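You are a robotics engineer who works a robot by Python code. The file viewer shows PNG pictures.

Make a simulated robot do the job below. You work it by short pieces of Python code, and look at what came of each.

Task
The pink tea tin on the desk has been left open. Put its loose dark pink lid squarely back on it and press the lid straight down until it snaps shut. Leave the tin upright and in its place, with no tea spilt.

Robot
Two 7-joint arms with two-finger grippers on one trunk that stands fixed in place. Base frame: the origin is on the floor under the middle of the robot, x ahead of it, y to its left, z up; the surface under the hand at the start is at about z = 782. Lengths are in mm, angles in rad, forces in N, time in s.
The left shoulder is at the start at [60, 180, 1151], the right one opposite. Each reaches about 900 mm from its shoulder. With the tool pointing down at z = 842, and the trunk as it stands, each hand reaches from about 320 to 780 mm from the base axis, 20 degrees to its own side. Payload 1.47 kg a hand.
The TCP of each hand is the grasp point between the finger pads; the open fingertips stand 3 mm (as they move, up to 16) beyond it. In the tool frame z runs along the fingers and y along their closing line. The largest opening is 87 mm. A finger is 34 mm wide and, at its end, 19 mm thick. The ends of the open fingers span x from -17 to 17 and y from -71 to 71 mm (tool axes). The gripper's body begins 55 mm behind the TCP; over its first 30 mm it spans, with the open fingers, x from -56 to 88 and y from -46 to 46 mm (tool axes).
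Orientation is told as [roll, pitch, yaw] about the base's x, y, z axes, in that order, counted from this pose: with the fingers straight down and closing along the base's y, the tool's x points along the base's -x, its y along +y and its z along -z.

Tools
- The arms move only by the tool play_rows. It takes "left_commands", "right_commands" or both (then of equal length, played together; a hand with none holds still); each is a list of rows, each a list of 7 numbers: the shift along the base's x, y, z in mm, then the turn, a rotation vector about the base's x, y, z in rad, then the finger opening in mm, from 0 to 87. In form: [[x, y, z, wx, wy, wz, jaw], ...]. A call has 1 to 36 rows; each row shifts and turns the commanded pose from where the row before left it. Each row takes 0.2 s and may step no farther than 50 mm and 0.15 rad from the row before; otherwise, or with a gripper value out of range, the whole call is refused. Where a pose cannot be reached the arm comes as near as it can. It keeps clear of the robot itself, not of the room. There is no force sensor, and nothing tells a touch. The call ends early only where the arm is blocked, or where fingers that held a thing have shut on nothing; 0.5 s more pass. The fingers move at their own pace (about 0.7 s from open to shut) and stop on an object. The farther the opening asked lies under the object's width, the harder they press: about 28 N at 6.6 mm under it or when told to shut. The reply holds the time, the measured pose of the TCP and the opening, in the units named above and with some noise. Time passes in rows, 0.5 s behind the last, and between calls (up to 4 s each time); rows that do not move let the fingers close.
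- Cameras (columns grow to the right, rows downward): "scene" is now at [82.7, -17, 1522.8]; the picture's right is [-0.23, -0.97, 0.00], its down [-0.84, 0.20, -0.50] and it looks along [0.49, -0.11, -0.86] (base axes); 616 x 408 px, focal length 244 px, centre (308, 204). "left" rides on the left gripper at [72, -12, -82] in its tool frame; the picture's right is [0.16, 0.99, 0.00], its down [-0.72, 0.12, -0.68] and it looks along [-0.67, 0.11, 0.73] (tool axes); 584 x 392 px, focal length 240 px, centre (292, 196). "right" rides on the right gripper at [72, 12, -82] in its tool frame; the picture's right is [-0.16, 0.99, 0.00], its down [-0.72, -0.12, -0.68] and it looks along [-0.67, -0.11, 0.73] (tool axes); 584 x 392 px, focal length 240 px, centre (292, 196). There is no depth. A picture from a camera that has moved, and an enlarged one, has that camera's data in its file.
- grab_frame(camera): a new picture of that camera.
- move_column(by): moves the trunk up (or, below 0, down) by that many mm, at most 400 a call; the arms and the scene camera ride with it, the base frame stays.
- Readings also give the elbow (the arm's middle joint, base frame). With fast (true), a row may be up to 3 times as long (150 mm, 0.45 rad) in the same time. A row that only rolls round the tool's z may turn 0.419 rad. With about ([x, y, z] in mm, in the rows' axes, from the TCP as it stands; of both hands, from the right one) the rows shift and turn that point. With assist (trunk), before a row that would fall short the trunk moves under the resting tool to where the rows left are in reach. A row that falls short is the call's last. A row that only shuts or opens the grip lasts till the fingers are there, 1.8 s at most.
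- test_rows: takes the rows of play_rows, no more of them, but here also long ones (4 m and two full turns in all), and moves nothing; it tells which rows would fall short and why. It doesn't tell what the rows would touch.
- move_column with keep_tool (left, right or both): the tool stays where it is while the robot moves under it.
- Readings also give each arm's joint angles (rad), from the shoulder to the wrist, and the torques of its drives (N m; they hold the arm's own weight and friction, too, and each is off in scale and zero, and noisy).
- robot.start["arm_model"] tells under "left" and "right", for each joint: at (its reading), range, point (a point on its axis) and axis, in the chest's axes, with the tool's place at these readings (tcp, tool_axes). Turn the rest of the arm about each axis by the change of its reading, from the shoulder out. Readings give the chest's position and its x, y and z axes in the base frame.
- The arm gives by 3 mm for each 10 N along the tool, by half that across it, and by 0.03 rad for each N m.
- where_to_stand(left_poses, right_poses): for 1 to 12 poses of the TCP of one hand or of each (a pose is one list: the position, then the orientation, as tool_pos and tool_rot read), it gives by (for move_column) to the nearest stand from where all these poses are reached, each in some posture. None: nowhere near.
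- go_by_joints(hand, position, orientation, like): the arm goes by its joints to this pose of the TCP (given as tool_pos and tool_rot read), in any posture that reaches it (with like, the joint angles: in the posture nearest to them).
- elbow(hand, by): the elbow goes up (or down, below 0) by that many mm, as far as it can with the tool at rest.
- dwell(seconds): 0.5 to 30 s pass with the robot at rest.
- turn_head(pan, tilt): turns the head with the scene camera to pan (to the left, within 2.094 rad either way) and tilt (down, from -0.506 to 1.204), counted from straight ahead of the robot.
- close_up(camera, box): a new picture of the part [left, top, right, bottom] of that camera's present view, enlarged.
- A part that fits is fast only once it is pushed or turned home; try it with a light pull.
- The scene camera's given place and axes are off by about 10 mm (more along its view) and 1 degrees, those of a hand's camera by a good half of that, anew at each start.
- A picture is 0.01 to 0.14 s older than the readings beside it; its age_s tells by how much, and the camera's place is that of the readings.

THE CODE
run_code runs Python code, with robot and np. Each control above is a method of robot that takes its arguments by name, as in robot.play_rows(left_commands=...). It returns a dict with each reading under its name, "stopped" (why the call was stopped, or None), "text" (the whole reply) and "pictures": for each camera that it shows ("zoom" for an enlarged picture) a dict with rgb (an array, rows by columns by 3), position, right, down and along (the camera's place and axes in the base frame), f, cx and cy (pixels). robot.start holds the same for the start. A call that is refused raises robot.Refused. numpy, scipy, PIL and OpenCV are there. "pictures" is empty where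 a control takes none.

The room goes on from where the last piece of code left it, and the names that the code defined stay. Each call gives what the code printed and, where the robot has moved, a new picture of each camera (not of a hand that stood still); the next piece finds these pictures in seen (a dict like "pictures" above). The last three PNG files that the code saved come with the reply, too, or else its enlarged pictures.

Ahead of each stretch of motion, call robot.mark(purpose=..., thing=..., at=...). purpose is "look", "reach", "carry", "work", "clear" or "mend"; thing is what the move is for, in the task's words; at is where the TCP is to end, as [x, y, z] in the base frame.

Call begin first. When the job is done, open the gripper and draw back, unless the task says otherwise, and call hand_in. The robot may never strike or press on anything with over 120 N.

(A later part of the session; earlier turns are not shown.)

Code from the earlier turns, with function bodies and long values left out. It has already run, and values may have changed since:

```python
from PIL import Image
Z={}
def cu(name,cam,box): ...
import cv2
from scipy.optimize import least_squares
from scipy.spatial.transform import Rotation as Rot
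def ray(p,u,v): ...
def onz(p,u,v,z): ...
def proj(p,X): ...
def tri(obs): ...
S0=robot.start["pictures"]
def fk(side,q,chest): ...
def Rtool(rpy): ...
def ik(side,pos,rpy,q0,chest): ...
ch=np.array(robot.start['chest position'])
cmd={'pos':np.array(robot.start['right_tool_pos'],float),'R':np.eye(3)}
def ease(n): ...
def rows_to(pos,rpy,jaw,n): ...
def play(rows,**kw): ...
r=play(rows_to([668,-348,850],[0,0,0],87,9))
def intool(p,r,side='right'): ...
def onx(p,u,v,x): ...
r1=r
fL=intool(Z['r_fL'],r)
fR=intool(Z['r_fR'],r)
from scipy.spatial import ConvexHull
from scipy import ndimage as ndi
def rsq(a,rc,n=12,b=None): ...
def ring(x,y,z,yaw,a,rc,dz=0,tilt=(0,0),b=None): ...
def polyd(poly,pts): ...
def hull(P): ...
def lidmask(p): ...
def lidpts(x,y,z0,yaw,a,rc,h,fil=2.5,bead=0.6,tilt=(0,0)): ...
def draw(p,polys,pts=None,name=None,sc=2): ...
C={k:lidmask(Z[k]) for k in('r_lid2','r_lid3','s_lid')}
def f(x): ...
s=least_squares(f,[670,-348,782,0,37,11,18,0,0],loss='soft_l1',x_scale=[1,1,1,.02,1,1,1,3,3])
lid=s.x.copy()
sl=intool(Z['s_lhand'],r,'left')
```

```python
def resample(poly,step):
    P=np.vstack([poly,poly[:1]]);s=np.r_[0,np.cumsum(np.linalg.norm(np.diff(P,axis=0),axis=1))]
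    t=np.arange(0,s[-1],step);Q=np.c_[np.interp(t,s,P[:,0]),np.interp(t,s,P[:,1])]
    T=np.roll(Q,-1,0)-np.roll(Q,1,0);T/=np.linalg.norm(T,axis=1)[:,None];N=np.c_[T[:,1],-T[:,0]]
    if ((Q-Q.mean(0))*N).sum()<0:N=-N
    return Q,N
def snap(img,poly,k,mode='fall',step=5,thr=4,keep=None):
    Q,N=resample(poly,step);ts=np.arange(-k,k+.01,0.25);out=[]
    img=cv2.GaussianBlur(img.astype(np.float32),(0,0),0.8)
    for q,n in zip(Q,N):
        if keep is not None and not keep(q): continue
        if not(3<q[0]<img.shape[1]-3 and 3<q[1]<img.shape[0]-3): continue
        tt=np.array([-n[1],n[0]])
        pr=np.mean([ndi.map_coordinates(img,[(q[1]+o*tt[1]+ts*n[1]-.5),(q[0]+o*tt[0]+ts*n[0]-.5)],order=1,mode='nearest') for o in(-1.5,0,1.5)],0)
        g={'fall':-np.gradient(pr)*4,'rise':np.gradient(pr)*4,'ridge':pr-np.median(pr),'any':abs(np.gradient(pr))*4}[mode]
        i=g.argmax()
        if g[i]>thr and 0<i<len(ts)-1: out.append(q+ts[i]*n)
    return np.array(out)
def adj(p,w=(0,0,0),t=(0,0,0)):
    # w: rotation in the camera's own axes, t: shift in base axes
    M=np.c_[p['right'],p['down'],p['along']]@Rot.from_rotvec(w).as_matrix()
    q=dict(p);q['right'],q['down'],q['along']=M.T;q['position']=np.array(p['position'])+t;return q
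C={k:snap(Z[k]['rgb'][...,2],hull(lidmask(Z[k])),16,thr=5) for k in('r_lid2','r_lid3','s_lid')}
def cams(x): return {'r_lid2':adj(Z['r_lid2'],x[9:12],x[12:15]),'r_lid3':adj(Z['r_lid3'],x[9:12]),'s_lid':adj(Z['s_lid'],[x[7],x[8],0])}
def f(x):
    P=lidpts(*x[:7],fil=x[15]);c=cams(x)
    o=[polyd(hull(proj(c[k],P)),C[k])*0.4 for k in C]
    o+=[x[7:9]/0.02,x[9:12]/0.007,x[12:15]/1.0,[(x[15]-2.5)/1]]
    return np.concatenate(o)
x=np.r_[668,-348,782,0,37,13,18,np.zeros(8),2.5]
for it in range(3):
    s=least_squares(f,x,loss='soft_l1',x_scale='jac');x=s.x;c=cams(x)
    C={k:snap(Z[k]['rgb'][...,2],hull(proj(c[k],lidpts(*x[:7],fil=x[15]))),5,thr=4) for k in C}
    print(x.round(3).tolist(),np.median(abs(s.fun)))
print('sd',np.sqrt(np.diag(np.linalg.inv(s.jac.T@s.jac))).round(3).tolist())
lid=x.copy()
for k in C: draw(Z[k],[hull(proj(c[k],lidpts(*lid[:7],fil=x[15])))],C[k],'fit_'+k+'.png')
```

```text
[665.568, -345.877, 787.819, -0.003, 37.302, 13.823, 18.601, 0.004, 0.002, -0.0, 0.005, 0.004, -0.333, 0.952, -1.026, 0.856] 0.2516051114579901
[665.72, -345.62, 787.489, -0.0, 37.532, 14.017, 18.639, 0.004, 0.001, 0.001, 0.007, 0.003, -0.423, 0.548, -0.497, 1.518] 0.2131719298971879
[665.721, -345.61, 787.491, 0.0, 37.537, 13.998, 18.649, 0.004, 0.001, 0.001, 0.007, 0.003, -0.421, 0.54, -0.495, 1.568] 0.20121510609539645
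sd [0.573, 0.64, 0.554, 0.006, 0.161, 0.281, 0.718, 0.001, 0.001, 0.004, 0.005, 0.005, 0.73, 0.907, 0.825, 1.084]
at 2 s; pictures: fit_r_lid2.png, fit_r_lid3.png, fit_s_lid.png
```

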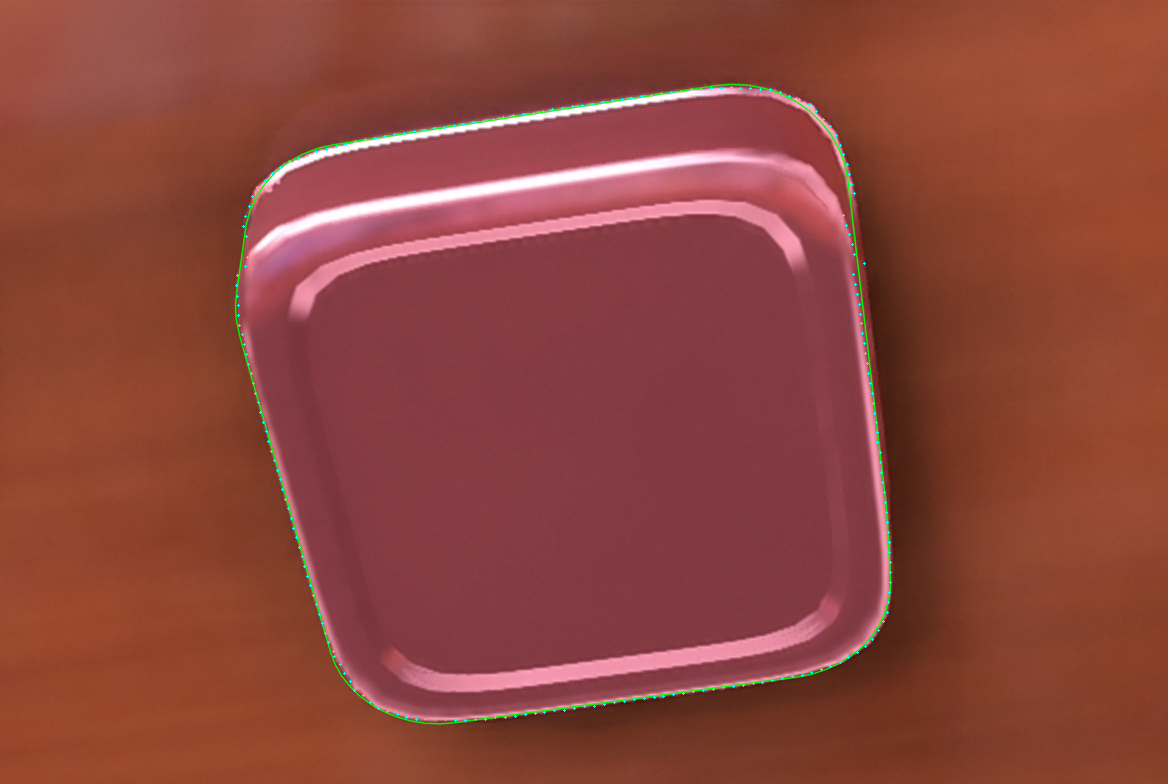

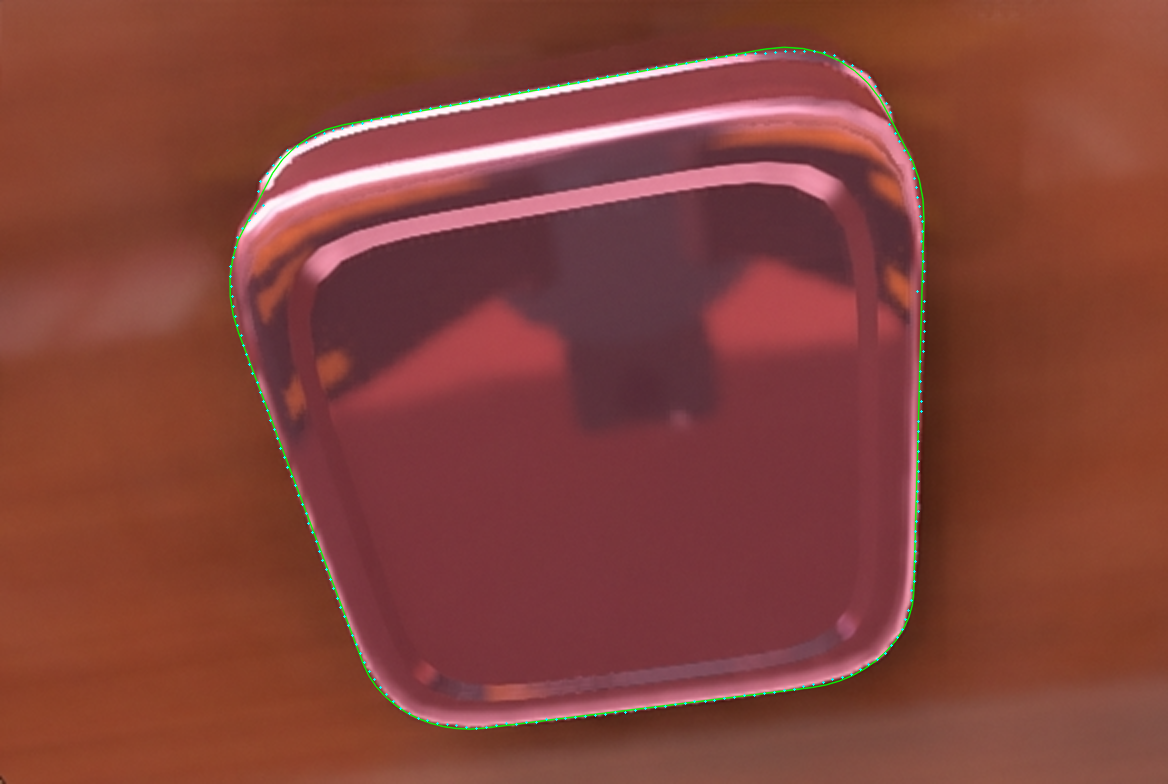

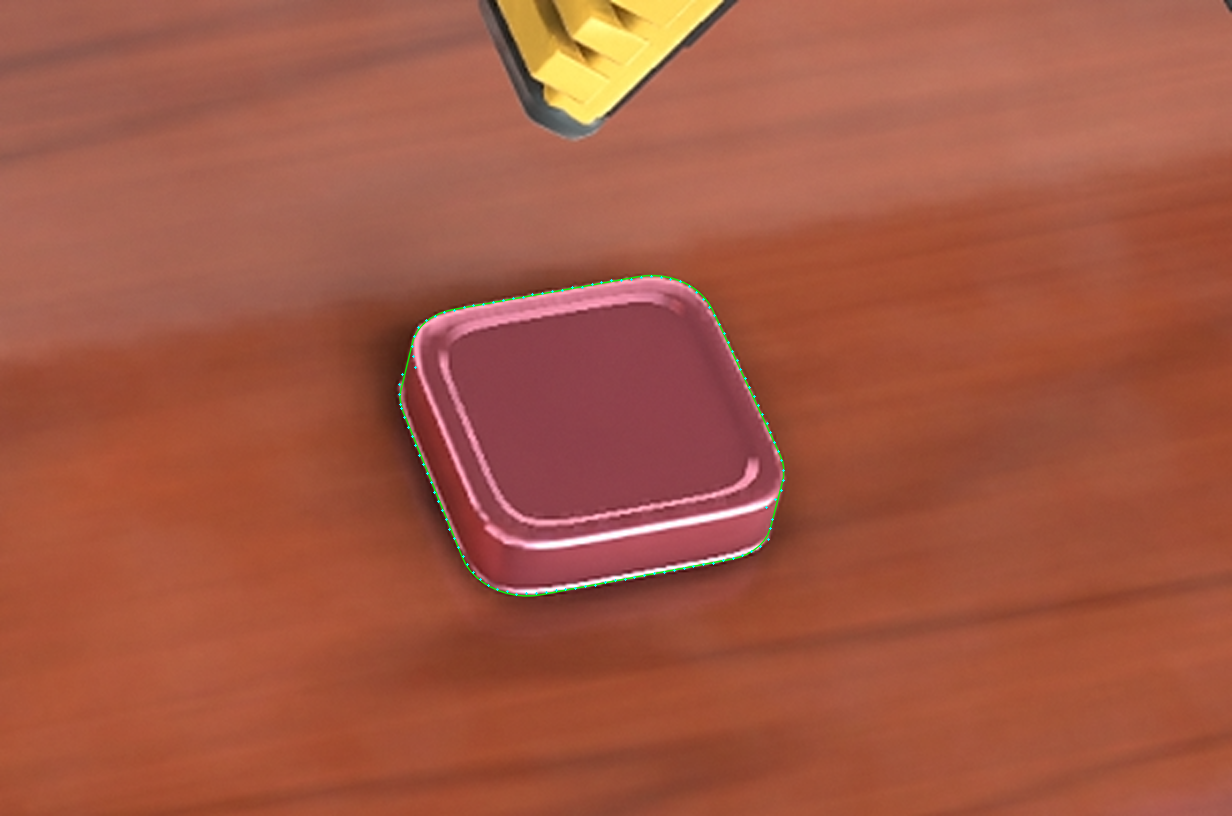

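```python
robot.mark(purpose="reach",thing="dark pink lid",at=[670,-350,795])
r=play(rows_to([670,-349.8,795],[0,0,0],87,5))
r2=r
cu("r_lid4","right",[90,90,500,330])
cu("s_grasp","scene",[325,115,395,180])
cu("l_grasp","left",[0,40,110,150])
```

```text
cmd [ 670.  -349.8  795. ] [0.0, 0.0, 0.0] stopped None
  t 3.6
  right_tool_pos [669.0, -350.3, 795.8]
  right_tool_rot [0.0, 0.0, -0.001]
  right_grip_width 86.9
  right_joint angles [0.305, 1.251, -0.079, 0.97, -0.347, 0.836, -0.103]
  right_joint torques [-8.86, -24.71, 2.36, -7.1, 0.02, -0.01, -0.09]
  chest position [29.3, 1.4, 1150.5]
r_lid4 {'position': array([ 598.5, -338.5,  877.7]), 'right': array([ 0.16,  0.99, -0.  ]), 'down': array([ 0.72, -0.12,  0.68]), 'along': array([ 0.67, -0.11, -0.73]), 'f': 342.5, 'cx': 287.7, 'cy': 176.1, 'age_s': 0.035, 'rgb': (392, 584, 3)}
s_grasp {'position': array([  82.6,  -17. , 1522.8]), 'right': array([-0.23, -0.97, -0.  ]), 'down': array([-0.84,  0.2 , -0.5 ]), 'along': array([ 0.49, -0.11, -0.86]), 'f': 1534.3, 'cx': -18.4, 'cy': 558.6, 'age_s': 0.036, 'rgb': (408, 616, 3)}
l_grasp {'position': array([ 470. ,  114.6, 1206.2]), 'right': array([-0.16,  0.99, -0.  ]), 'down': array([0.72, 0.12, 0.68]), 'along': array([ 0.67,  0.11, -0.73]), 'f': 856.8, 'cx': 1040.6, 'cy': 555.9, 'age_s': 0.033, 'rgb': (392, 584, 3)}
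at 4 s; pictures: scene, right, r_lid4.png, s_grasp.png, l_grasp.png
```

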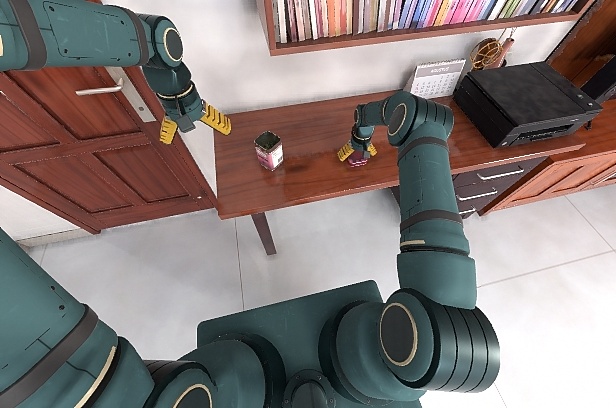

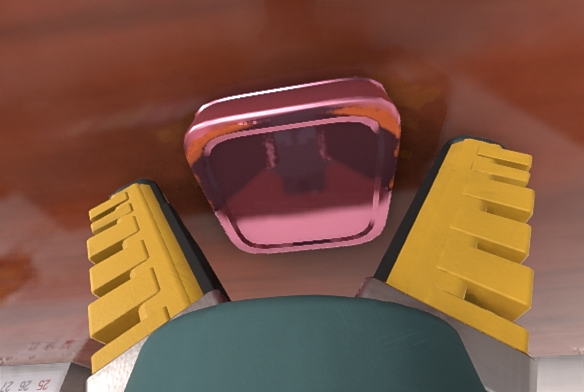

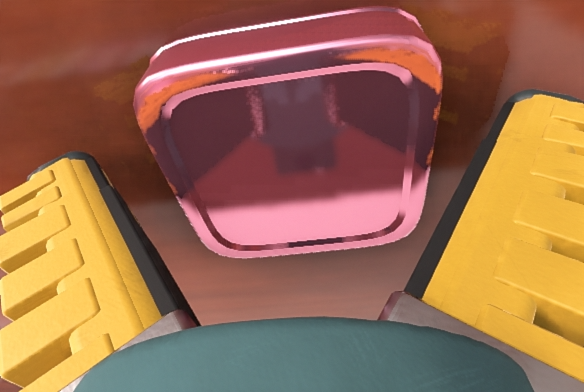

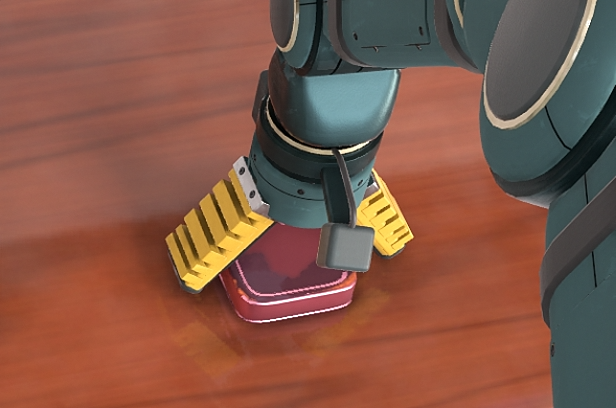

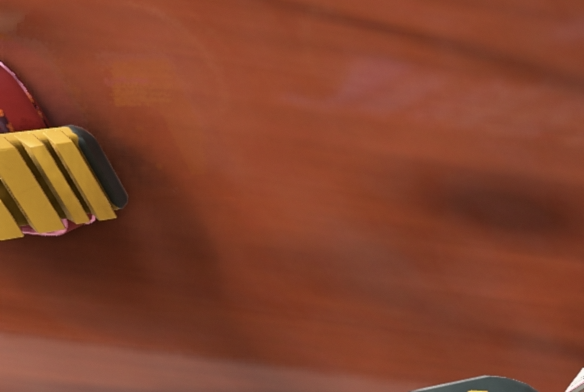

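```python
keys=['r_lid2','r_lid3','r_lid4','s_lid']
def cams(x): return {'r_lid2':adj(Z['r_lid2'],x[9:12],x[12:15]),'r_lid3':adj(Z['r_lid3'],x[9:12],x[16:19]),'r_lid4':adj(Z['r_lid4'],x[9:12]),'s_lid':adj(Z['s_lid'],[x[7],x[8],0])}
def f(x):
    P=lidpts(*x[:7],fil=x[15],bead=x[19]);c=cams(x)
    o=[polyd(hull(proj(c[k],P)),C[k])*0.4 for k in C]
    o+=[x[7:9]/0.02,x[9:12]/0.007,x[12:15]/0.6,x[16:19]/0.6,[(x[15]-2.5)/1,(x[19]-.6)/.5]]
    return np.concatenate(o)
x=np.r_[lid,0,0,0,0.6]
for it in range(3):
    c=cams(x)
    C={k:snap(Z[k]['rgb'][...,2],hull(proj(c[k],lidpts(*x[:7],fil=x[15],bead=x[19]))),7 if it==0 else 4,thr=4) for k in keys}
    s=least_squares(f,x,loss='soft_l1',x_scale='jac');x=s.x;c=cams(x)
    print(x.round(3).tolist(),np.median(abs(s.fun)))
print('sd',np.sqrt(np.diag(np.linalg.inv(s.jac.T@s.jac))).round(3).tolist())
lid2=x.copy()
k='r_lid4';draw(Z[k],[hull(proj(c[k],lidpts(*x[:7],fil=x[15],bead=x[19])))],C[k],'fit_'+k+'.png')
for i in range(4):
    g=robot.grab_frame(camera='right');print(g['pictures']['right']['position'],g.get('right_tool_pos'),g.get('right_tool_rot'),g['pictures']['right']['along'].tolist())
print(fk('right',r['right_joint angles'],ch)[0],fk('right',r1['right_joint angles'],ch)[0])
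```

```text
[665.876, -345.799, 787.758, 0.0, 37.489, 13.912, 17.885, 0.004, 0.001, 0.001, 0.008, 0.003, -0.23, 0.213, -0.153, 0.606, 0.165, -0.251, 0.175, 0.703] 0.1965754718757926
[665.926, -345.792, 787.815, 0.0, 37.539, 13.946, 17.854, 0.004, 0.001, 0.002, 0.008, 0.003, -0.251, 0.193, -0.051, 0.833, 0.139, -0.244, 0.218, 0.737] 0.2016305942892741
[665.923, -345.793, 787.816, -0.0, 37.552, 13.98, 17.866, 0.004, 0.001, 0.001, 0.008, 0.003, -0.251, 0.182, -0.06, 0.871, 0.139, -0.254, 0.214, 0.721] 0.19786446178582245
sd [0.274, 0.318, 0.385, 0.006, 0.16, 0.282, 0.71, 0.0, 0.0, 0.002, 0.003, 0.005, 0.561, 0.579, 0.539, 1.129, 0.163, 0.16, 0.222, 0.153]
[ 598.5 -338.5  877.7] None None [0.6713, -0.1089, -0.7331]
[ 598.5 -338.5  877.7] None None [0.6713, -0.1089, -0.7331]
[ 598.5 -338.5  877.7] None None [0.6713, -0.1089, -0.7331]
[ 598.5 -338.5  877.7] None None [0.6713, -0.1089, -0.7331]
[ 669.93 -349.35  795.7 ] [ 667.43 -347.96  850.79]
at 4 s; pictures: fit_r_lid4.png
```

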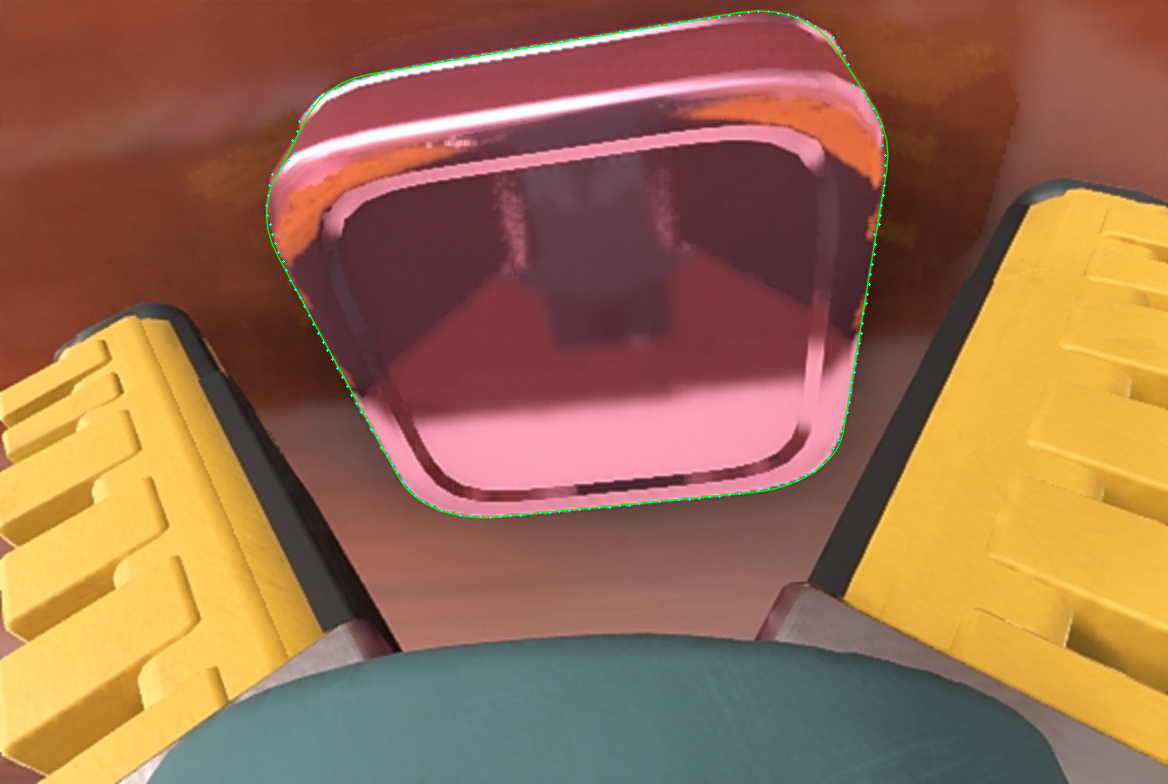

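```python
r=play([[0,0,0,0,0,0,56]])
r3=r
cu("r_lid5","right",[120,60,480,300])
cu("s_grasp2","scene",[325,115,395,180])
```

```text
cmd [ 670.  -349.8  795. ] [0.0, 0.0, 0.0] stopped None
  t 4.6
  right_tool_pos [670.0, -351.6, 797.6]
  right_tool_rot [0.0, -0.002, -0.001]
  right_grip_width 70.3
  right_joint angles [0.305, 1.248, -0.079, 0.972, -0.347, 0.836, -0.103]
  right_joint torques [-7.87, -24.07, 1.95, -6.3, 0.02, -0.2, -0.1]
  chest position [29.0, 1.5, 1150.6]
r_lid5 {'position': array([ 597.8, -337.4,  879.4]), 'right': array([0.16, 0.99, 0.  ]), 'down': array([ 0.72, -0.12,  0.68]), 'along': array([ 0.67, -0.11, -0.73]), 'f': 390.0, 'cx': 279.0, 'cy': 222.0, 'age_s': 0.033, 'rgb': (392, 584, 3)}
s_grasp2 {'position': array([  82.3,  -16.8, 1522.9]), 'right': array([-0.23, -0.97,  0.  ]), 'down': array([-0.84,  0.2 , -0.5 ]), 'along': array([ 0.49, -0.11, -0.86]), 'f': 1534.3, 'cx': -18.4, 'cy': 558.6, 'age_s': 0.034, 'rgb': (408, 616, 3)}
at 5 s; pictures: scene, right, r_lid5.png, s_grasp2.png
```

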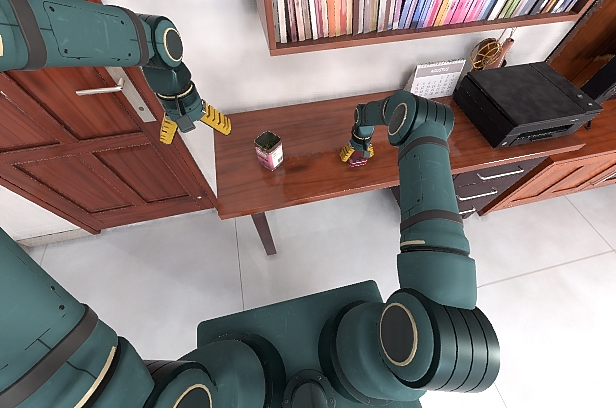

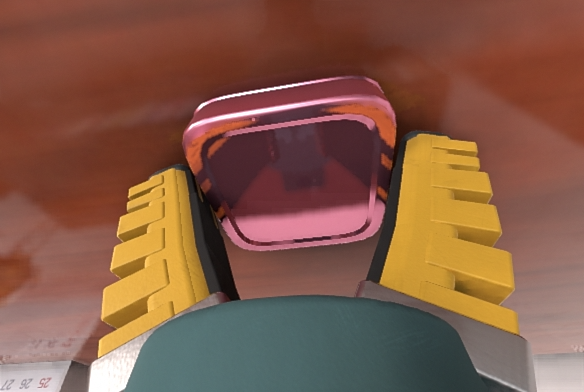

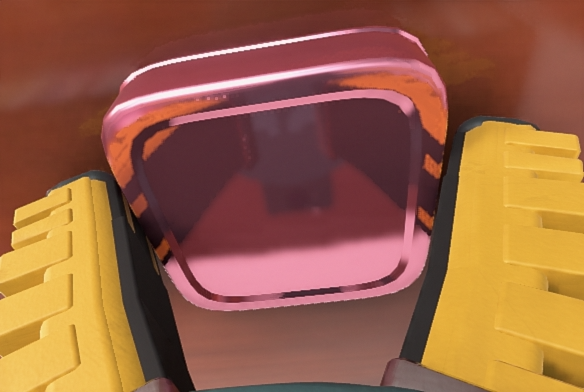

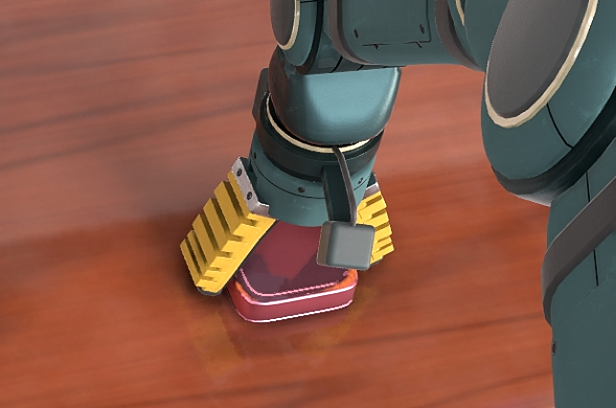

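```python
DT=np.array([-4.3,-3.6,5.7]);WR=lid2[9:12].copy()
Mc=np.array([[-0.16,0.99,0],[-0.72,-0.12,-0.68],[-0.67,-0.11,0.73]]).T
p0=S0['right'];Mc=Rtool([0,0,-0.001]).T@np.c_[p0['right'],p0['down'],p0['along']]
u_,_,v_=np.linalg.svd(Mc);Mc=u_@v_
print(Mc.round(4).tolist())
def toolof(p):
    R=np.c_[p['right'],p['down'],p['along']]@Mc.T
    return np.array(p['position'])-R@[72,12,-82],R
def rc(p,dt=None,w=None):
    t,R=toolof(p);return adj(p,WR if w is None else w,R@(DT if dt is None else dt))
rim={'s_tin2':np.array([(182,130),(190,115),(220,89),(250,64),(277,45),(292,42),(310,47),(345,67),(380,88),(402,103),(407,113),(402,127),(375,152),(345,178),(315,199),(298,205),(275,198),(240,177),(205,155),(188,143)],float),
 'l_tin':np.array([(165,210),(195,192),(225,177),(241,174),(258,182),(290,212),(320,241),(348,268),(357,287),(350,299),(320,316),(285,333),(258,342)],float),
 'r_tin':np.array([(420,255),(480,224),(540,196),(578,180),(440,348),(480,336),(530,314),(578,291)],float)}
base={'s_tin2':np.array([(224,315),(255,339),(290,364),(318,378),(335,378),(355,369),(390,338),(422,308),(431,293)],float),
 'l_tin':np.array([(250,85),(280,64),(302,51),(318,50),(335,62),(370,101),(400,138),(411,158)],float),
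 'r_tin':np.array([(270,101),(320,69),(365,42),(390,35),(403,41)],float)}
def tcams(x): return {'s_tin2':adj(Z['s_tin2'],x[7:10],x[10:13]),'l_tin':adj(Z['l_tin'],x[13:16],x[16:19]),'r_tin':rc(Z['r_tin'],w=WR+x[19:22])}
lidT=np.r_[lid2[:3]+[4.3,-3.6,-5.7],lid2[3:7]]
Cs=C['s_lid'];Cl=np.array([(3,62),(25,86),(45,112),(80,170),(110,222),(128,255),(131,275),(122,285),(85,298),(40,298),(5,293)],float)
def f(x):
    c=tcams(x);o=[]
    for k in rim:
        o.append(polyd(proj(c[k],ring(*x[:6])),rim[k])*0.7)
        o.append(polyd(proj(c[k],ring(x[0],x[1],783.3,x[3],x[6],x[5]+x[6]-x[4])),base[k])*0.5)
    P=lidpts(*lidT,fil=1,bead=.7)
    o.append(0.15*polyd(hull(proj(adj(Z['s_lid'],x[7:10],x[10:13]),P)),Cs))
    o.append(0.4*polyd(hull(proj(adj(Z['l_lid'],x[13:16],x[16:19]),P)),Cl))
    o+=[x[7:10]/.015,x[10:13]/10,x[13:16]/.009,x[16:19]/5,x[19:22]/.003]
    return np.concatenate(o)
s=least_squares(f,np.r_[722,-21,898,0.7,36.3,13,37.8,np.zeros(15)],loss='soft_l1',x_scale='jac');x=s.x
print(x.round(3).tolist(),np.median(abs(s.fun)));print('sd',np.sqrt(np.diag(np.linalg.inv(s.jac.T@s.jac))).round(3).tolist())
tin=x.copy();c=tcams(x)
for k in rim: draw(Z[k],[proj(c[k],ring(*x[:6])),proj(c[k],ring(x[0],x[1],783.3,x[3],x[6],x[5]+x[6]-x[4])),proj(c[k],ring(x[0],x[1],x[2]-17,x[3],x[6],x[5]+x[6]-x[4]))],None,'fit_'+k+'.png')
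```

```text
[[-0.1565, -0.7234, -0.6724], [0.9877, -0.1153, -0.1058], [-0.001, -0.6807, 0.7326]]
[727.402, -23.813, 893.765, 0.677, 36.411, 13.249, 38.125, -0.0, 0.009, -0.003, 6.841, 3.035, -1.93, 0.0, 0.003, 0.004, -1.661, 0.891, -0.513, 0.0, -0.0, -0.0] 0.10548622910818209
sd [1.496, 1.137, 0.685, 0.01, 0.255, 0.822, 0.637, 0.006, 0.005, 0.004, 5.096, 5.133, 4.207, 0.005, 0.004, 0.003, 2.693, 2.515, 2.419, 0.003, 0.002, 0.003]
at 5 s; pictures: fit_s_tin2.png, fit_l_tin.png, fit_r_tin.png
```

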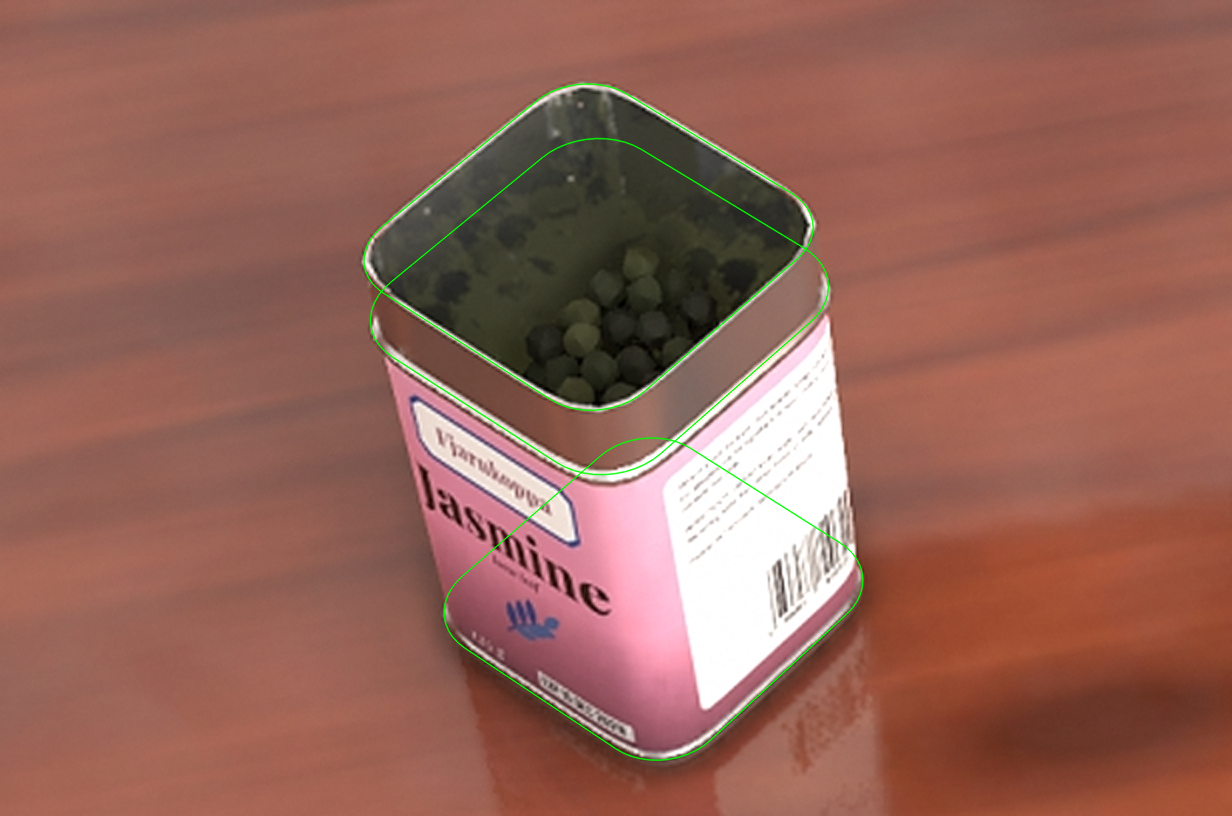

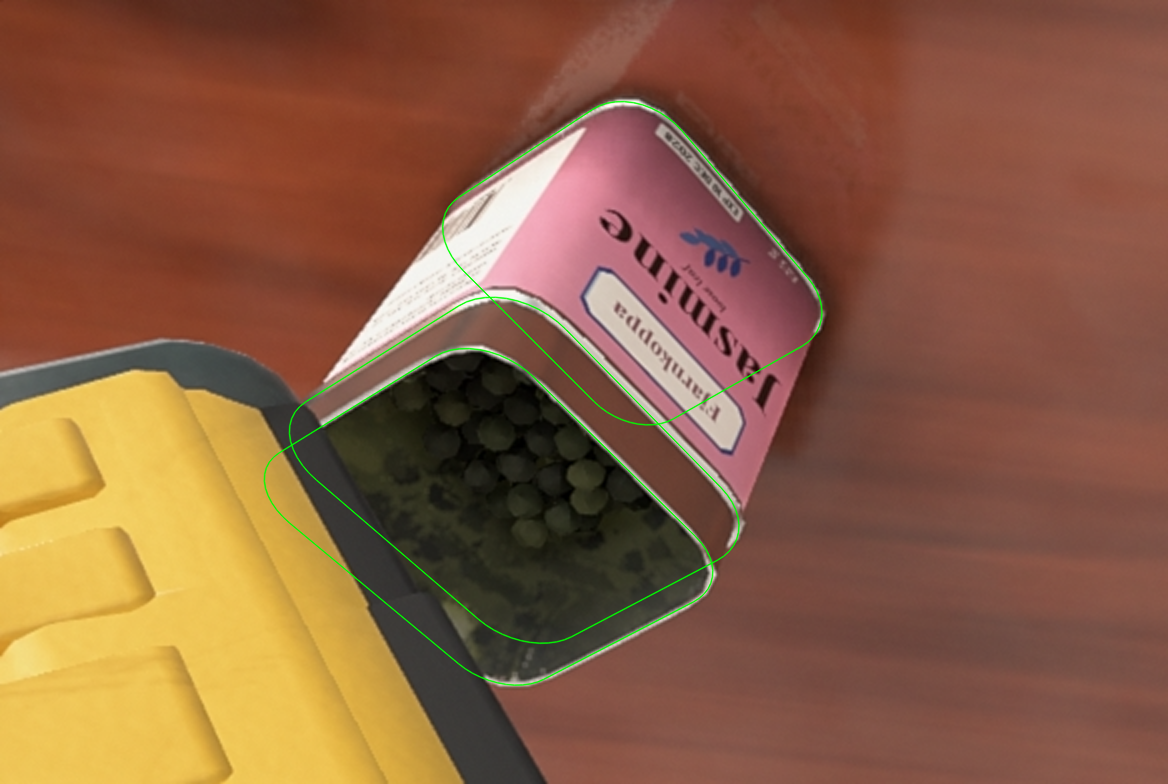

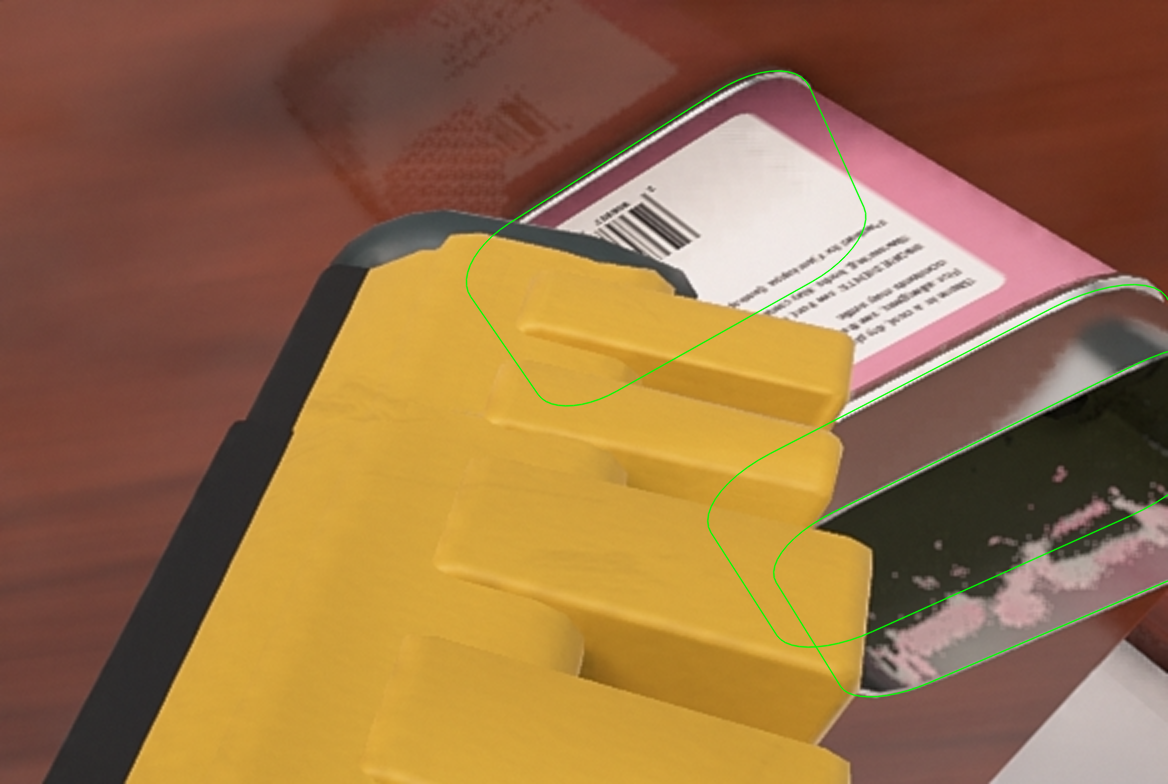

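```python
from math import comb
sc=lambda p:adj(p,tin[7:10],tin[10:13]);lc=lambda p:adj(p,tin[13:16],tin[16:19])
shelf,_=tri([(sc(Z['s_shelf']),195,327),(lc(Z['l_shelf']),243,262)]);print('shelf',shelf,_)
_,_,pts,axs=fk('right',robot.start['right_joint angles'],ch)
a=axs[5];e1=np.cross(a,[0,0,1]);e2=np.array([0,0,1.]);t=np.linspace(0,6.283,40)[:,None]
draw(Z['s_area'],[proj(sc(Z['s_area']),pts[5]+k*a+38*(np.cos(t)*e1+np.sin(t)*e2)) for k in(-40,40)],None,'wrist.png')
def bez(P,t):
    P=np.array(P,float);n=len(P)-1;t=np.atleast_1d(t)[:,None]
    return sum(comb(n,i)*t**i*(1-t)**(n-i)*P[i] for i in range(n+1))
def path(P,n):
    Q=bez(P,np.linspace(0,1,400));s=np.r_[0,np.cumsum(np.linalg.norm(np.diff(Q,axis=0),axis=1))];e=ease(n)
    return np.c_[[np.interp(e*s[-1],s,Q[:,i]) for i in range(3)]].T,e
Q,e=path([cmd['pos'],cmd['pos']+[0,0,120],[660,-250,945],[670,-80,940],[727,-24,938]],17)
u=np.clip((e-0.06)/0.94,0,1);yaws=0.677*(0.5*u+0.5*(3*u**2-2*u**3))
rows=[[*(Q[i+1]-Q[i]),0,0,yaws[i+1]-yaws[i],56] for i in range(17)]
for q,y in zip(Q,yaws):
    w=q+[0,0,192];d=np.array([max(shelf[0]-w[0],0),max(w[1]-shelf[1],0),max(shelf[2]-w[2],0)])
    print(q,round(y,2),'shelf',np.linalg.norm(d).round(),'tin',np.linalg.norm(q[:2]-tin[:2]).round())
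print(max(np.linalg.norm(r_[:3]) for r_ in rows),robot.test_rows(right_commands=[[float(v) for v in r_] for r_ in rows]+[[0,0,-55,0,0,0,56]])['text'])
```

```text
shelf [ 779.64  -74.27 1147.18] [np.float64(0.3894721103393882), np.float64(0.3894721103393972)]
[ 670.  -349.8  795. ] 0.0 shelf 194.0 tin 331.0
[ 670.   -349.75  799.12] 0.0 shelf 191.0 tin 331.0
[ 669.93 -349.11  810.78] 0.0 shelf 181.0 tin 330.0
[ 669.7  -346.33  828.78] 0.01 shelf 168.0 tin 328.0
[ 669.18 -338.86  851.31] 0.04 shelf 152.0 tin 320.0
[ 668.42 -323.81  875.17] 0.08 shelf 137.0 tin 306.0
[ 667.81 -300.16  896.34] 0.13 shelf 126.0 tin 283.0
[ 667.91 -269.89  912.49] 0.2 shelf 120.0 tin 253.0
[ 669.14 -235.87  923.72] 0.27 shelf 115.0 tin 220.0
[ 671.74 -200.35  931.05] 0.35 shelf 111.0 tin 185.0
[ 675.87 -165.    935.51] 0.43 shelf 106.0 tin 150.0
[ 681.62 -131.21  937.93] 0.5 shelf 100.0 tin 117.0
[ 688.96 -100.25  938.95] 0.56 shelf 92.0 tin 86.0
[697.71 -73.33 939.1 ] 0.61 shelf 83.0 tin 58.0
[707.38 -51.62 938.81] 0.64 shelf 77.0 tin 34.0
[716.83 -36.05 938.4 ] 0.66 shelf 75.0 tin 16.0
[724.14 -26.96 938.1 ] 0.67 shelf 75.0 tin 5.0
[727. -24. 938.] 0.68 shelf 75.0 tin 0.0
36.36619433554248 every row is in reach
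at 5 s; pictures: scene, wrist.png
```

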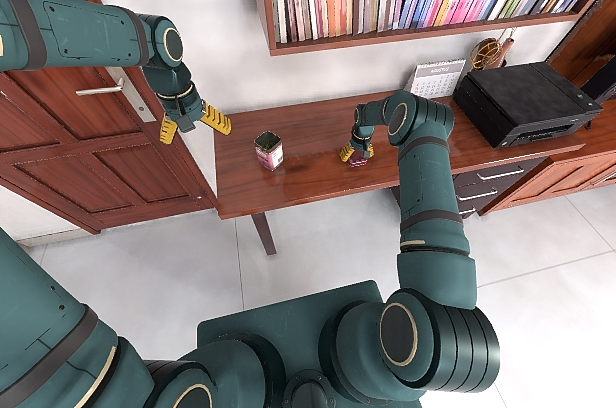

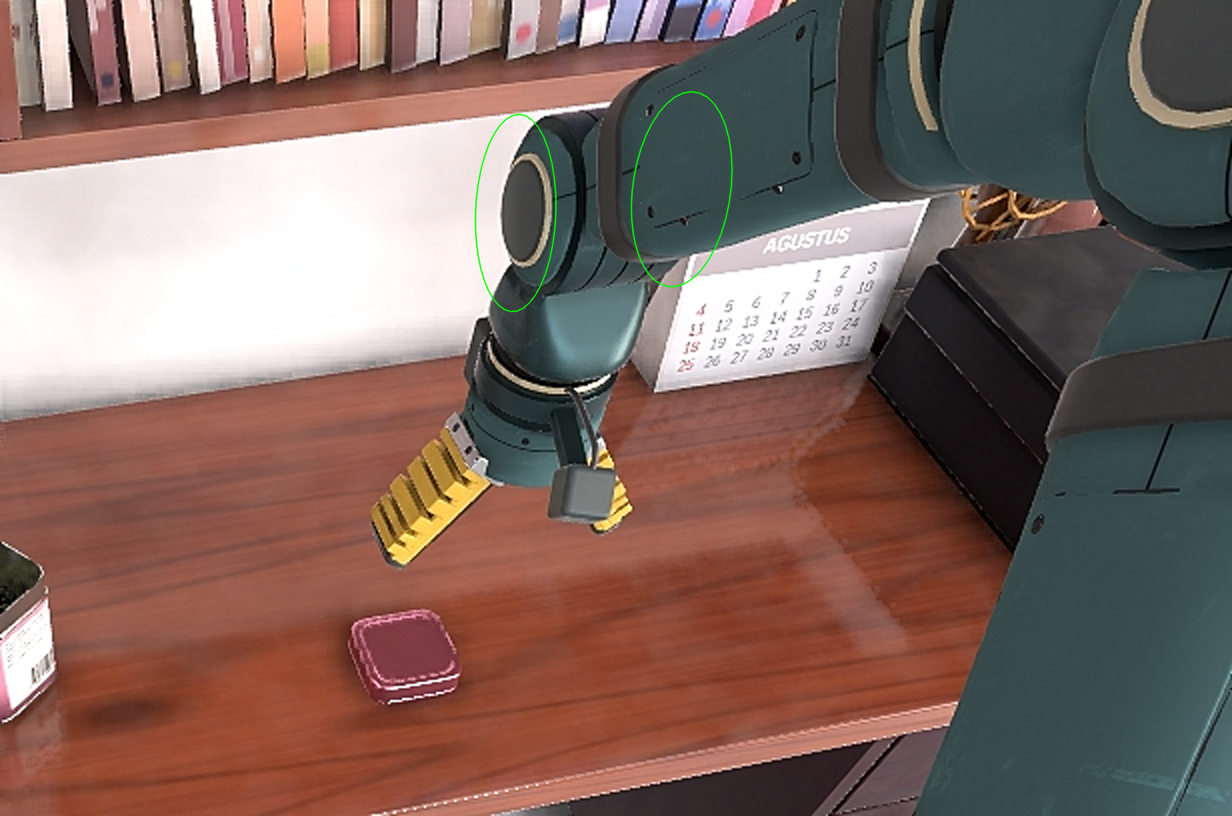

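```python
robot.mark(purpose="carry",thing="dark pink lid",at=[727,-24,908])
r=play(rows);r4=r
cu("r_h1","right",[130,0,460,270])
cu("l_h1","left",[125,100,250,225])
cu("s_h1","scene",[230,105,305,178])
```

```text
cmd [727. -24. 938.] [0.0, 0.0, 0.677] stopped stopped in row 4 (right hand): the held thing left the tool; the commanded pose is now the measured one
  t 5.8
  right_tool_pos [667.3, -341.4, 848.4]
  right_tool_rot [0.001, -0.001, 0.032]
  right_grip_width 57.1
  right_joint angles [0.262, 1.127, -0.079, 1.086, -0.353, 0.857, -0.101]
  right_joint torques [-8.66, -25.22, 2.46, -7.64, 0.07, 0.09, -0.12]
  chest position [29.2, 1.4, 1150.5]
r_h1 {'position': array([ 595.5, -331.8,  930.6]), 'right': array([0.13, 0.99, 0.  ]), 'down': array([ 0.73, -0.09,  0.68]), 'along': array([ 0.68, -0.09, -0.73]), 'f': 349.1, 'cx': 287.6, 'cy': 284.6, 'age_s': 0.031, 'rgb': (392, 584, 3)}
l_h1 {'position': array([ 470.1,  114.6, 1206.2]), 'right': array([-0.16,  0.99, -0.  ]), 'down': array([0.72, 0.12, 0.68]), 'along': array([ 0.67,  0.11, -0.73]), 'f': 754.0, 'cx': 619.7, 'cy': 301.1, 'age_s': 0.029, 'rgb': (392, 584, 3)}
s_h1 {'position': array([  82.6,  -16.9, 1522.8]), 'right': array([-0.23, -0.97,  0.  ]), 'down': array([-0.84,  0.2 , -0.5 ]), 'along': array([ 0.49, -0.11, -0.86]), 'f': 1366.1, 'cx': 534.4, 'cy': 553.3, 'age_s': 0.032, 'rgb': (408, 616, 3)}
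at 6 s; pictures: scene, right, r_h1.png, l_h1.png, s_h1.png
```

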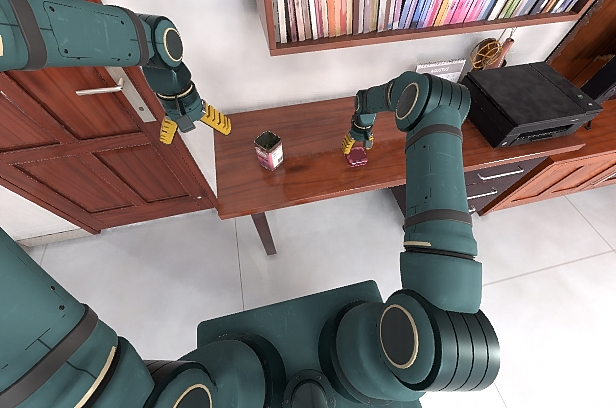

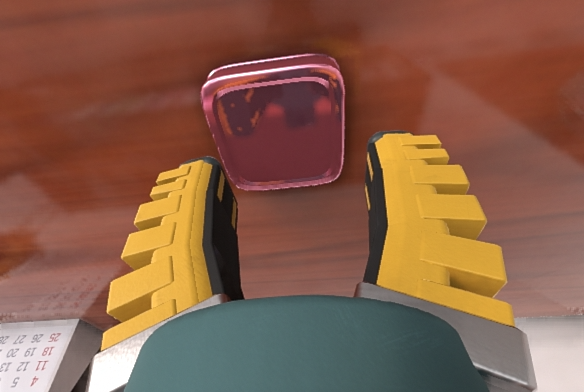

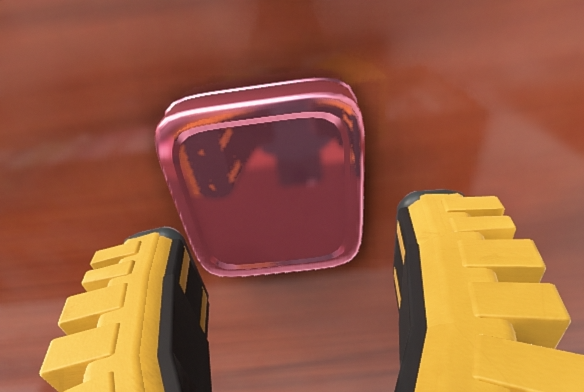

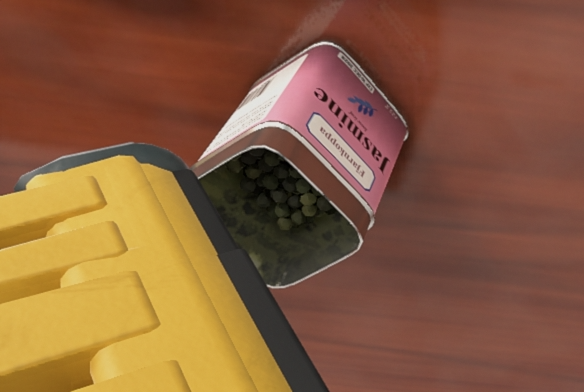

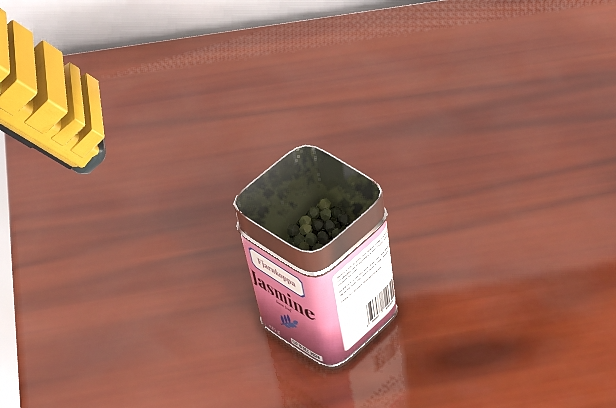

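```python
print(r['text'])
t_,R_=toolof(Z['r_h1']);print(t_)
cmd['pos']=t_.copy();cmd['R']=Rot.from_euler('xyz',r['right_tool_rot']).as_matrix()
def tf(p,**k):
    t,R=toolof(p);q=rc(p,**k);q['position']=R.T@(q['position']-t)
    for k_ in('right','down','along'):q[k_]=R.T@q[k_]
    return q
def fitlid(k,x0,free=(0,1,3),keep=None,ks=(10,5,4),cam=None):
    x0=np.array(x0,float);c=rc(Z[k]) if cam is None else cam
    M=lambda x:hull(proj(c,lidpts(*x[:4],*lid2[4:7],fil=0.87,bead=0.72,tilt=x[4:6])))
    for kk in ks:
        E=snap(Z[k]['rgb'][...,2],M(x0),kk,keep=keep)
        def f(v):
            x=x0.copy();x[list(free)]=v;return polyd(M(x),E)
        s=least_squares(f,x0[list(free)],loss='cauchy',x_scale='jac');x0[list(free)]=s.x
    print(k,x0.round(3).tolist(),np.median(abs(s.fun)).round(2));return x0,M(x0),E
a,_,_=fitlid('r_lid4',np.r_[lidT[:4],0,0],(0,1,2,3))
a,_,_=fitlid('r_lid5',np.r_[lidT[:4],0,0],(0,1,2,3))
a,_,_=fitlid('r_h1',np.r_[lidT[:4],0,0],(0,1,2,3));lidnow=a
cu("r_fL3","right",[130,145,270,310])
cu("r_fR3","right",[335,120,490,300])
cu("s_f3","scene",[332,115,385,170])
```

```text
t: 5.8
left_tool_pos: [542.1, 128.6, 1123.0]
left_tool_rot: [0.0, 0.0, 0.0]
left_grip_width: 86.8
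left_joint angles: [-0.227, 0.478, -0.017, 1.724, -0.387, 1.051, 0.424]
left_joint torques: [-5.16, -15.06, 2.97, -5.42, 0.0, -0.11, -0.03]
left_elbow: [255.4, 243.5, 1454.5]
right_tool_pos: [667.3, -341.4, 848.4]
right_tool_rot: [0.001, -0.001, 0.032]
right_grip_width: 57.1
right_joint angles: [0.262, 1.127, -0.079, 1.086, -0.353, 0.857, -0.101]
right_joint torques: [-8.66, -25.22, 2.46, -7.64, 0.07, 0.09, -0.12]
right_elbow: [391.1, -307.1, 1232.7]
right joints allow a turn about the tool's z of: [3.665, -3.142]
trunk travel left (down, up): [-150.0, 80.0]
chest position: [29.2, 1.4, 1150.5]
chest axes: [[1.0, 0.0, 0.0001], [0.0, 1.0, 0.0], [-0.0001, 0.0, 1.0]]
head pan, tilt: [-0.229, 1.042]
stopped in row 4 (right hand): the held thing left the tool; the commanded pose is now the measured one
[ 667.87 -341.79  848.66]
r_lid4 [670.192, -349.401, 782.171, 0.001, 0.0, 0.0] 0.49
r_lid5 [669.433, -348.904, 782.167, 0.0, 0.0, 0.0] 0.53
r_h1 [669.85, -350.637, 782.337, -0.003, 0.0, 0.0] 0.28
r_fL3 {'position': array([ 595.5, -331.8,  930.6]), 'right': array([0.13, 0.99, 0.  ]), 'down': array([ 0.73, -0.09,  0.68]), 'along': array([ 0.68, -0.09, -0.73]), 'f': 571.2, 'cx': 510.6, 'cy': 121.2, 'age_s': 0.031, 'rgb': (392, 584, 3)}
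r_fR3 {'position': array([ 595.5, -331.8,  930.6]), 'right': array([0.13, 0.99, 0.  ]), 'down': array([ 0.73, -0.09,  0.68]), 'along': array([ 0.68, -0.09, -0.73]), 'f': 523.6, 'cx': 29.6, 'cy': 165.5, 'age_s': 0.031, 'rgb': (392, 584, 3)}
s_f3 {'position': array([  82.6,  -16.9, 1522.8]), 'right': array([-0.23, -0.97,  0.  ]), 'down': array([-0.84,  0.2 , -0.5 ]), 'along': array([ 0.49, -0.11, -0.86]), 'f': 1813.2, 'cx': -66.6, 'cy': 660.2, 'age_s': 0.032, 'rgb': (408, 616, 3)}
at 6 s; pictures: r_fL3.png, r_fR3.png, s_f3.png
```

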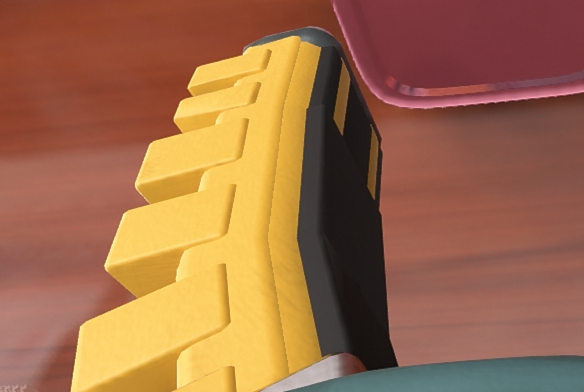

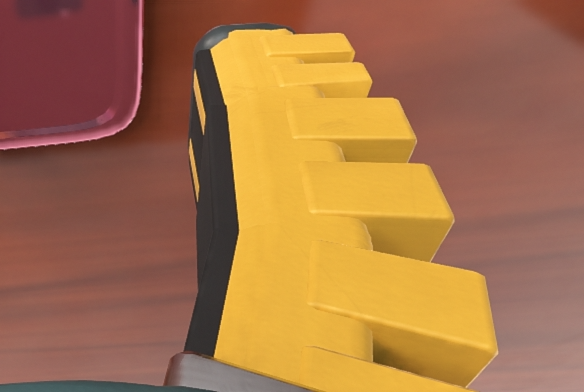

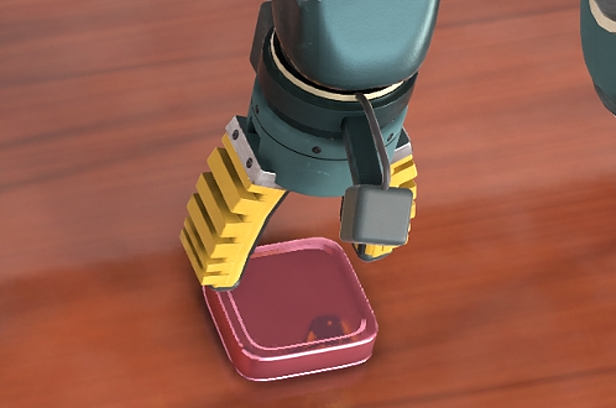

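```python
def prof(k,pts,x):
    c=tf(Z[k]);print(k,x,[onx(c,u,v,x)[1:].round(1).tolist() for u,v in pts])
for x in (17,15):
    prof('r_fL',[(264,55),(291,110),(408,350),(280,45),(314,101)],x)
    prof('r_fR',[(303,42),(276,97),(165,333),(289,42),(256,95)],x)
    prof('r_fL3',[(321,47),(307,109),(297,236),(322,357),(335,45),(325,104),(320,233),(350,352)],x)
    prof('r_fR3',[(211,50),(226,104),(238,228),(214,358),(197,50),(210,103),(215,228),(188,350)],x)
    prof('r_lid5',[(465,131),(455,176),(446,268),(421,362),(453,131),(443,176),(428,268),(400,358)],x)
    prof('r_lid5',[(105,183),(113,230),(127,300),(162,388)],x)
# the two yellow slivers on each pad mirror each other about x=0, and the two fingers about y=0
cL=tf(Z['r_fL3']);cR=tf(Z['r_fR3'])
for nm,(l,r_) in {'near top':((343,62),(194,70)),'near bot':((342,135),(203,135)),'far top':((372,123),(190,140)),'far bot':((375,199),(198,201))}.items():
    o,d=ray(cL,*l);o2,d2=ray(cR,*r_);print(nm,(d/-d[0]).round(3).tolist(),(d2/-d2[0]).round(3).tolist(),o)
for k,b in (('r_lid5',(0,130,260,392)),('r_lid5',(350,90,584,392))):
    im=Image.fromarray(Z[k]['rgb']).crop(b);im.resize((im.width*3,im.height*3),Image.BICUBIC).save('c%d.png'%b[0])
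im=Image.fromarray(Z['s_grasp2']['rgb']).crop((160,140,420,380));im.resize((im.width*4,im.height*4),Image.BICUBIC).save('c3.png')
```

```text
r_fL 17 [[-54.1, -5.4], [-44.7, -17.9], [-20.1, -50.8], [-52.5, -3.5], [-42.1, -16.7]]
r_fR 17 [[56.0, -5.0], [46.4, -17.6], [21.0, -51.4], [54.1, -4.5], [44.0, -16.6]]
r_fL3 17 [[-31.0, 3.0], [-29.3, -13.1], [-24.3, -36.3], [-17.6, -51.2], [-28.6, 3.0], [-26.6, -12.4], [-21.6, -36.2], [-14.9, -50.9]]
r_fR3 17 [[32.6, 2.6], [30.9, -12.6], [25.8, -36.2], [18.9, -51.8], [30.4, 3.2], [28.8, -11.9], [23.2, -35.8], [16.7, -50.7]]
r_lid5 17 [[43.7, 1.8], [36.4, -13.7], [27.6, -36.3], [19.7, -51.3], [41.3, 2.4], [34.2, -13.3], [24.9, -35.9], [17.1, -50.6]]
r_lid5 17 [[-41.8, 0.5], [-34.0, -17.4], [-25.5, -36.1], [-15.7, -52.1]]
r_fL 15 [[-56.6, -2.6], [-46.8, -15.6], [-21.2, -49.8], [-54.9, -0.6], [-44.1, -14.4]]
r_fR 15 [[57.9, -2.2], [47.9, -15.3], [21.5, -50.5], [55.9, -1.6], [45.4, -14.2]]
r_fL3 15 [[-32.6, 6.1], [-30.8, -10.6], [-25.6, -34.7], [-18.7, -50.2], [-30.1, 6.1], [-28.0, -9.9], [-22.7, -34.6], [-15.8, -49.9]]
r_fR3 15 [[33.6, 5.7], [31.8, -10.1], [26.5, -34.6], [19.4, -50.8], [31.3, 6.3], [29.6, -9.4], [23.8, -34.2], [17.0, -49.7]]
r_lid5 15 [[45.0, 4.8], [37.5, -11.3], [28.3, -34.7], [20.1, -50.4], [42.5, 5.5], [35.2, -10.8], [25.6, -34.3], [17.5, -49.5]]
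r_lid5 15 [[-43.8, 3.5], [-35.7, -15.0], [-26.8, -34.5], [-16.7, -51.1]]
near top [-1.0, -0.68, 1.46] [-1.0, 0.398, 1.452] [ 67.7    8.39 -76.3 ]
near bot [-1.0, -0.609, 1.116] [-1.0, 0.347, 1.131] [ 67.7    8.39 -76.3 ]
far top [-1.0, -0.53, 1.15] [-1.0, 0.308, 1.116] [ 67.7    8.39 -76.3 ]
far bot [-1.0, -0.474, 0.875] [-1.0, 0.275, 0.888] [ 67.7    8.39 -76.3 ]
at 6 s; pictures: c0.png, c350.png, c3.png
```

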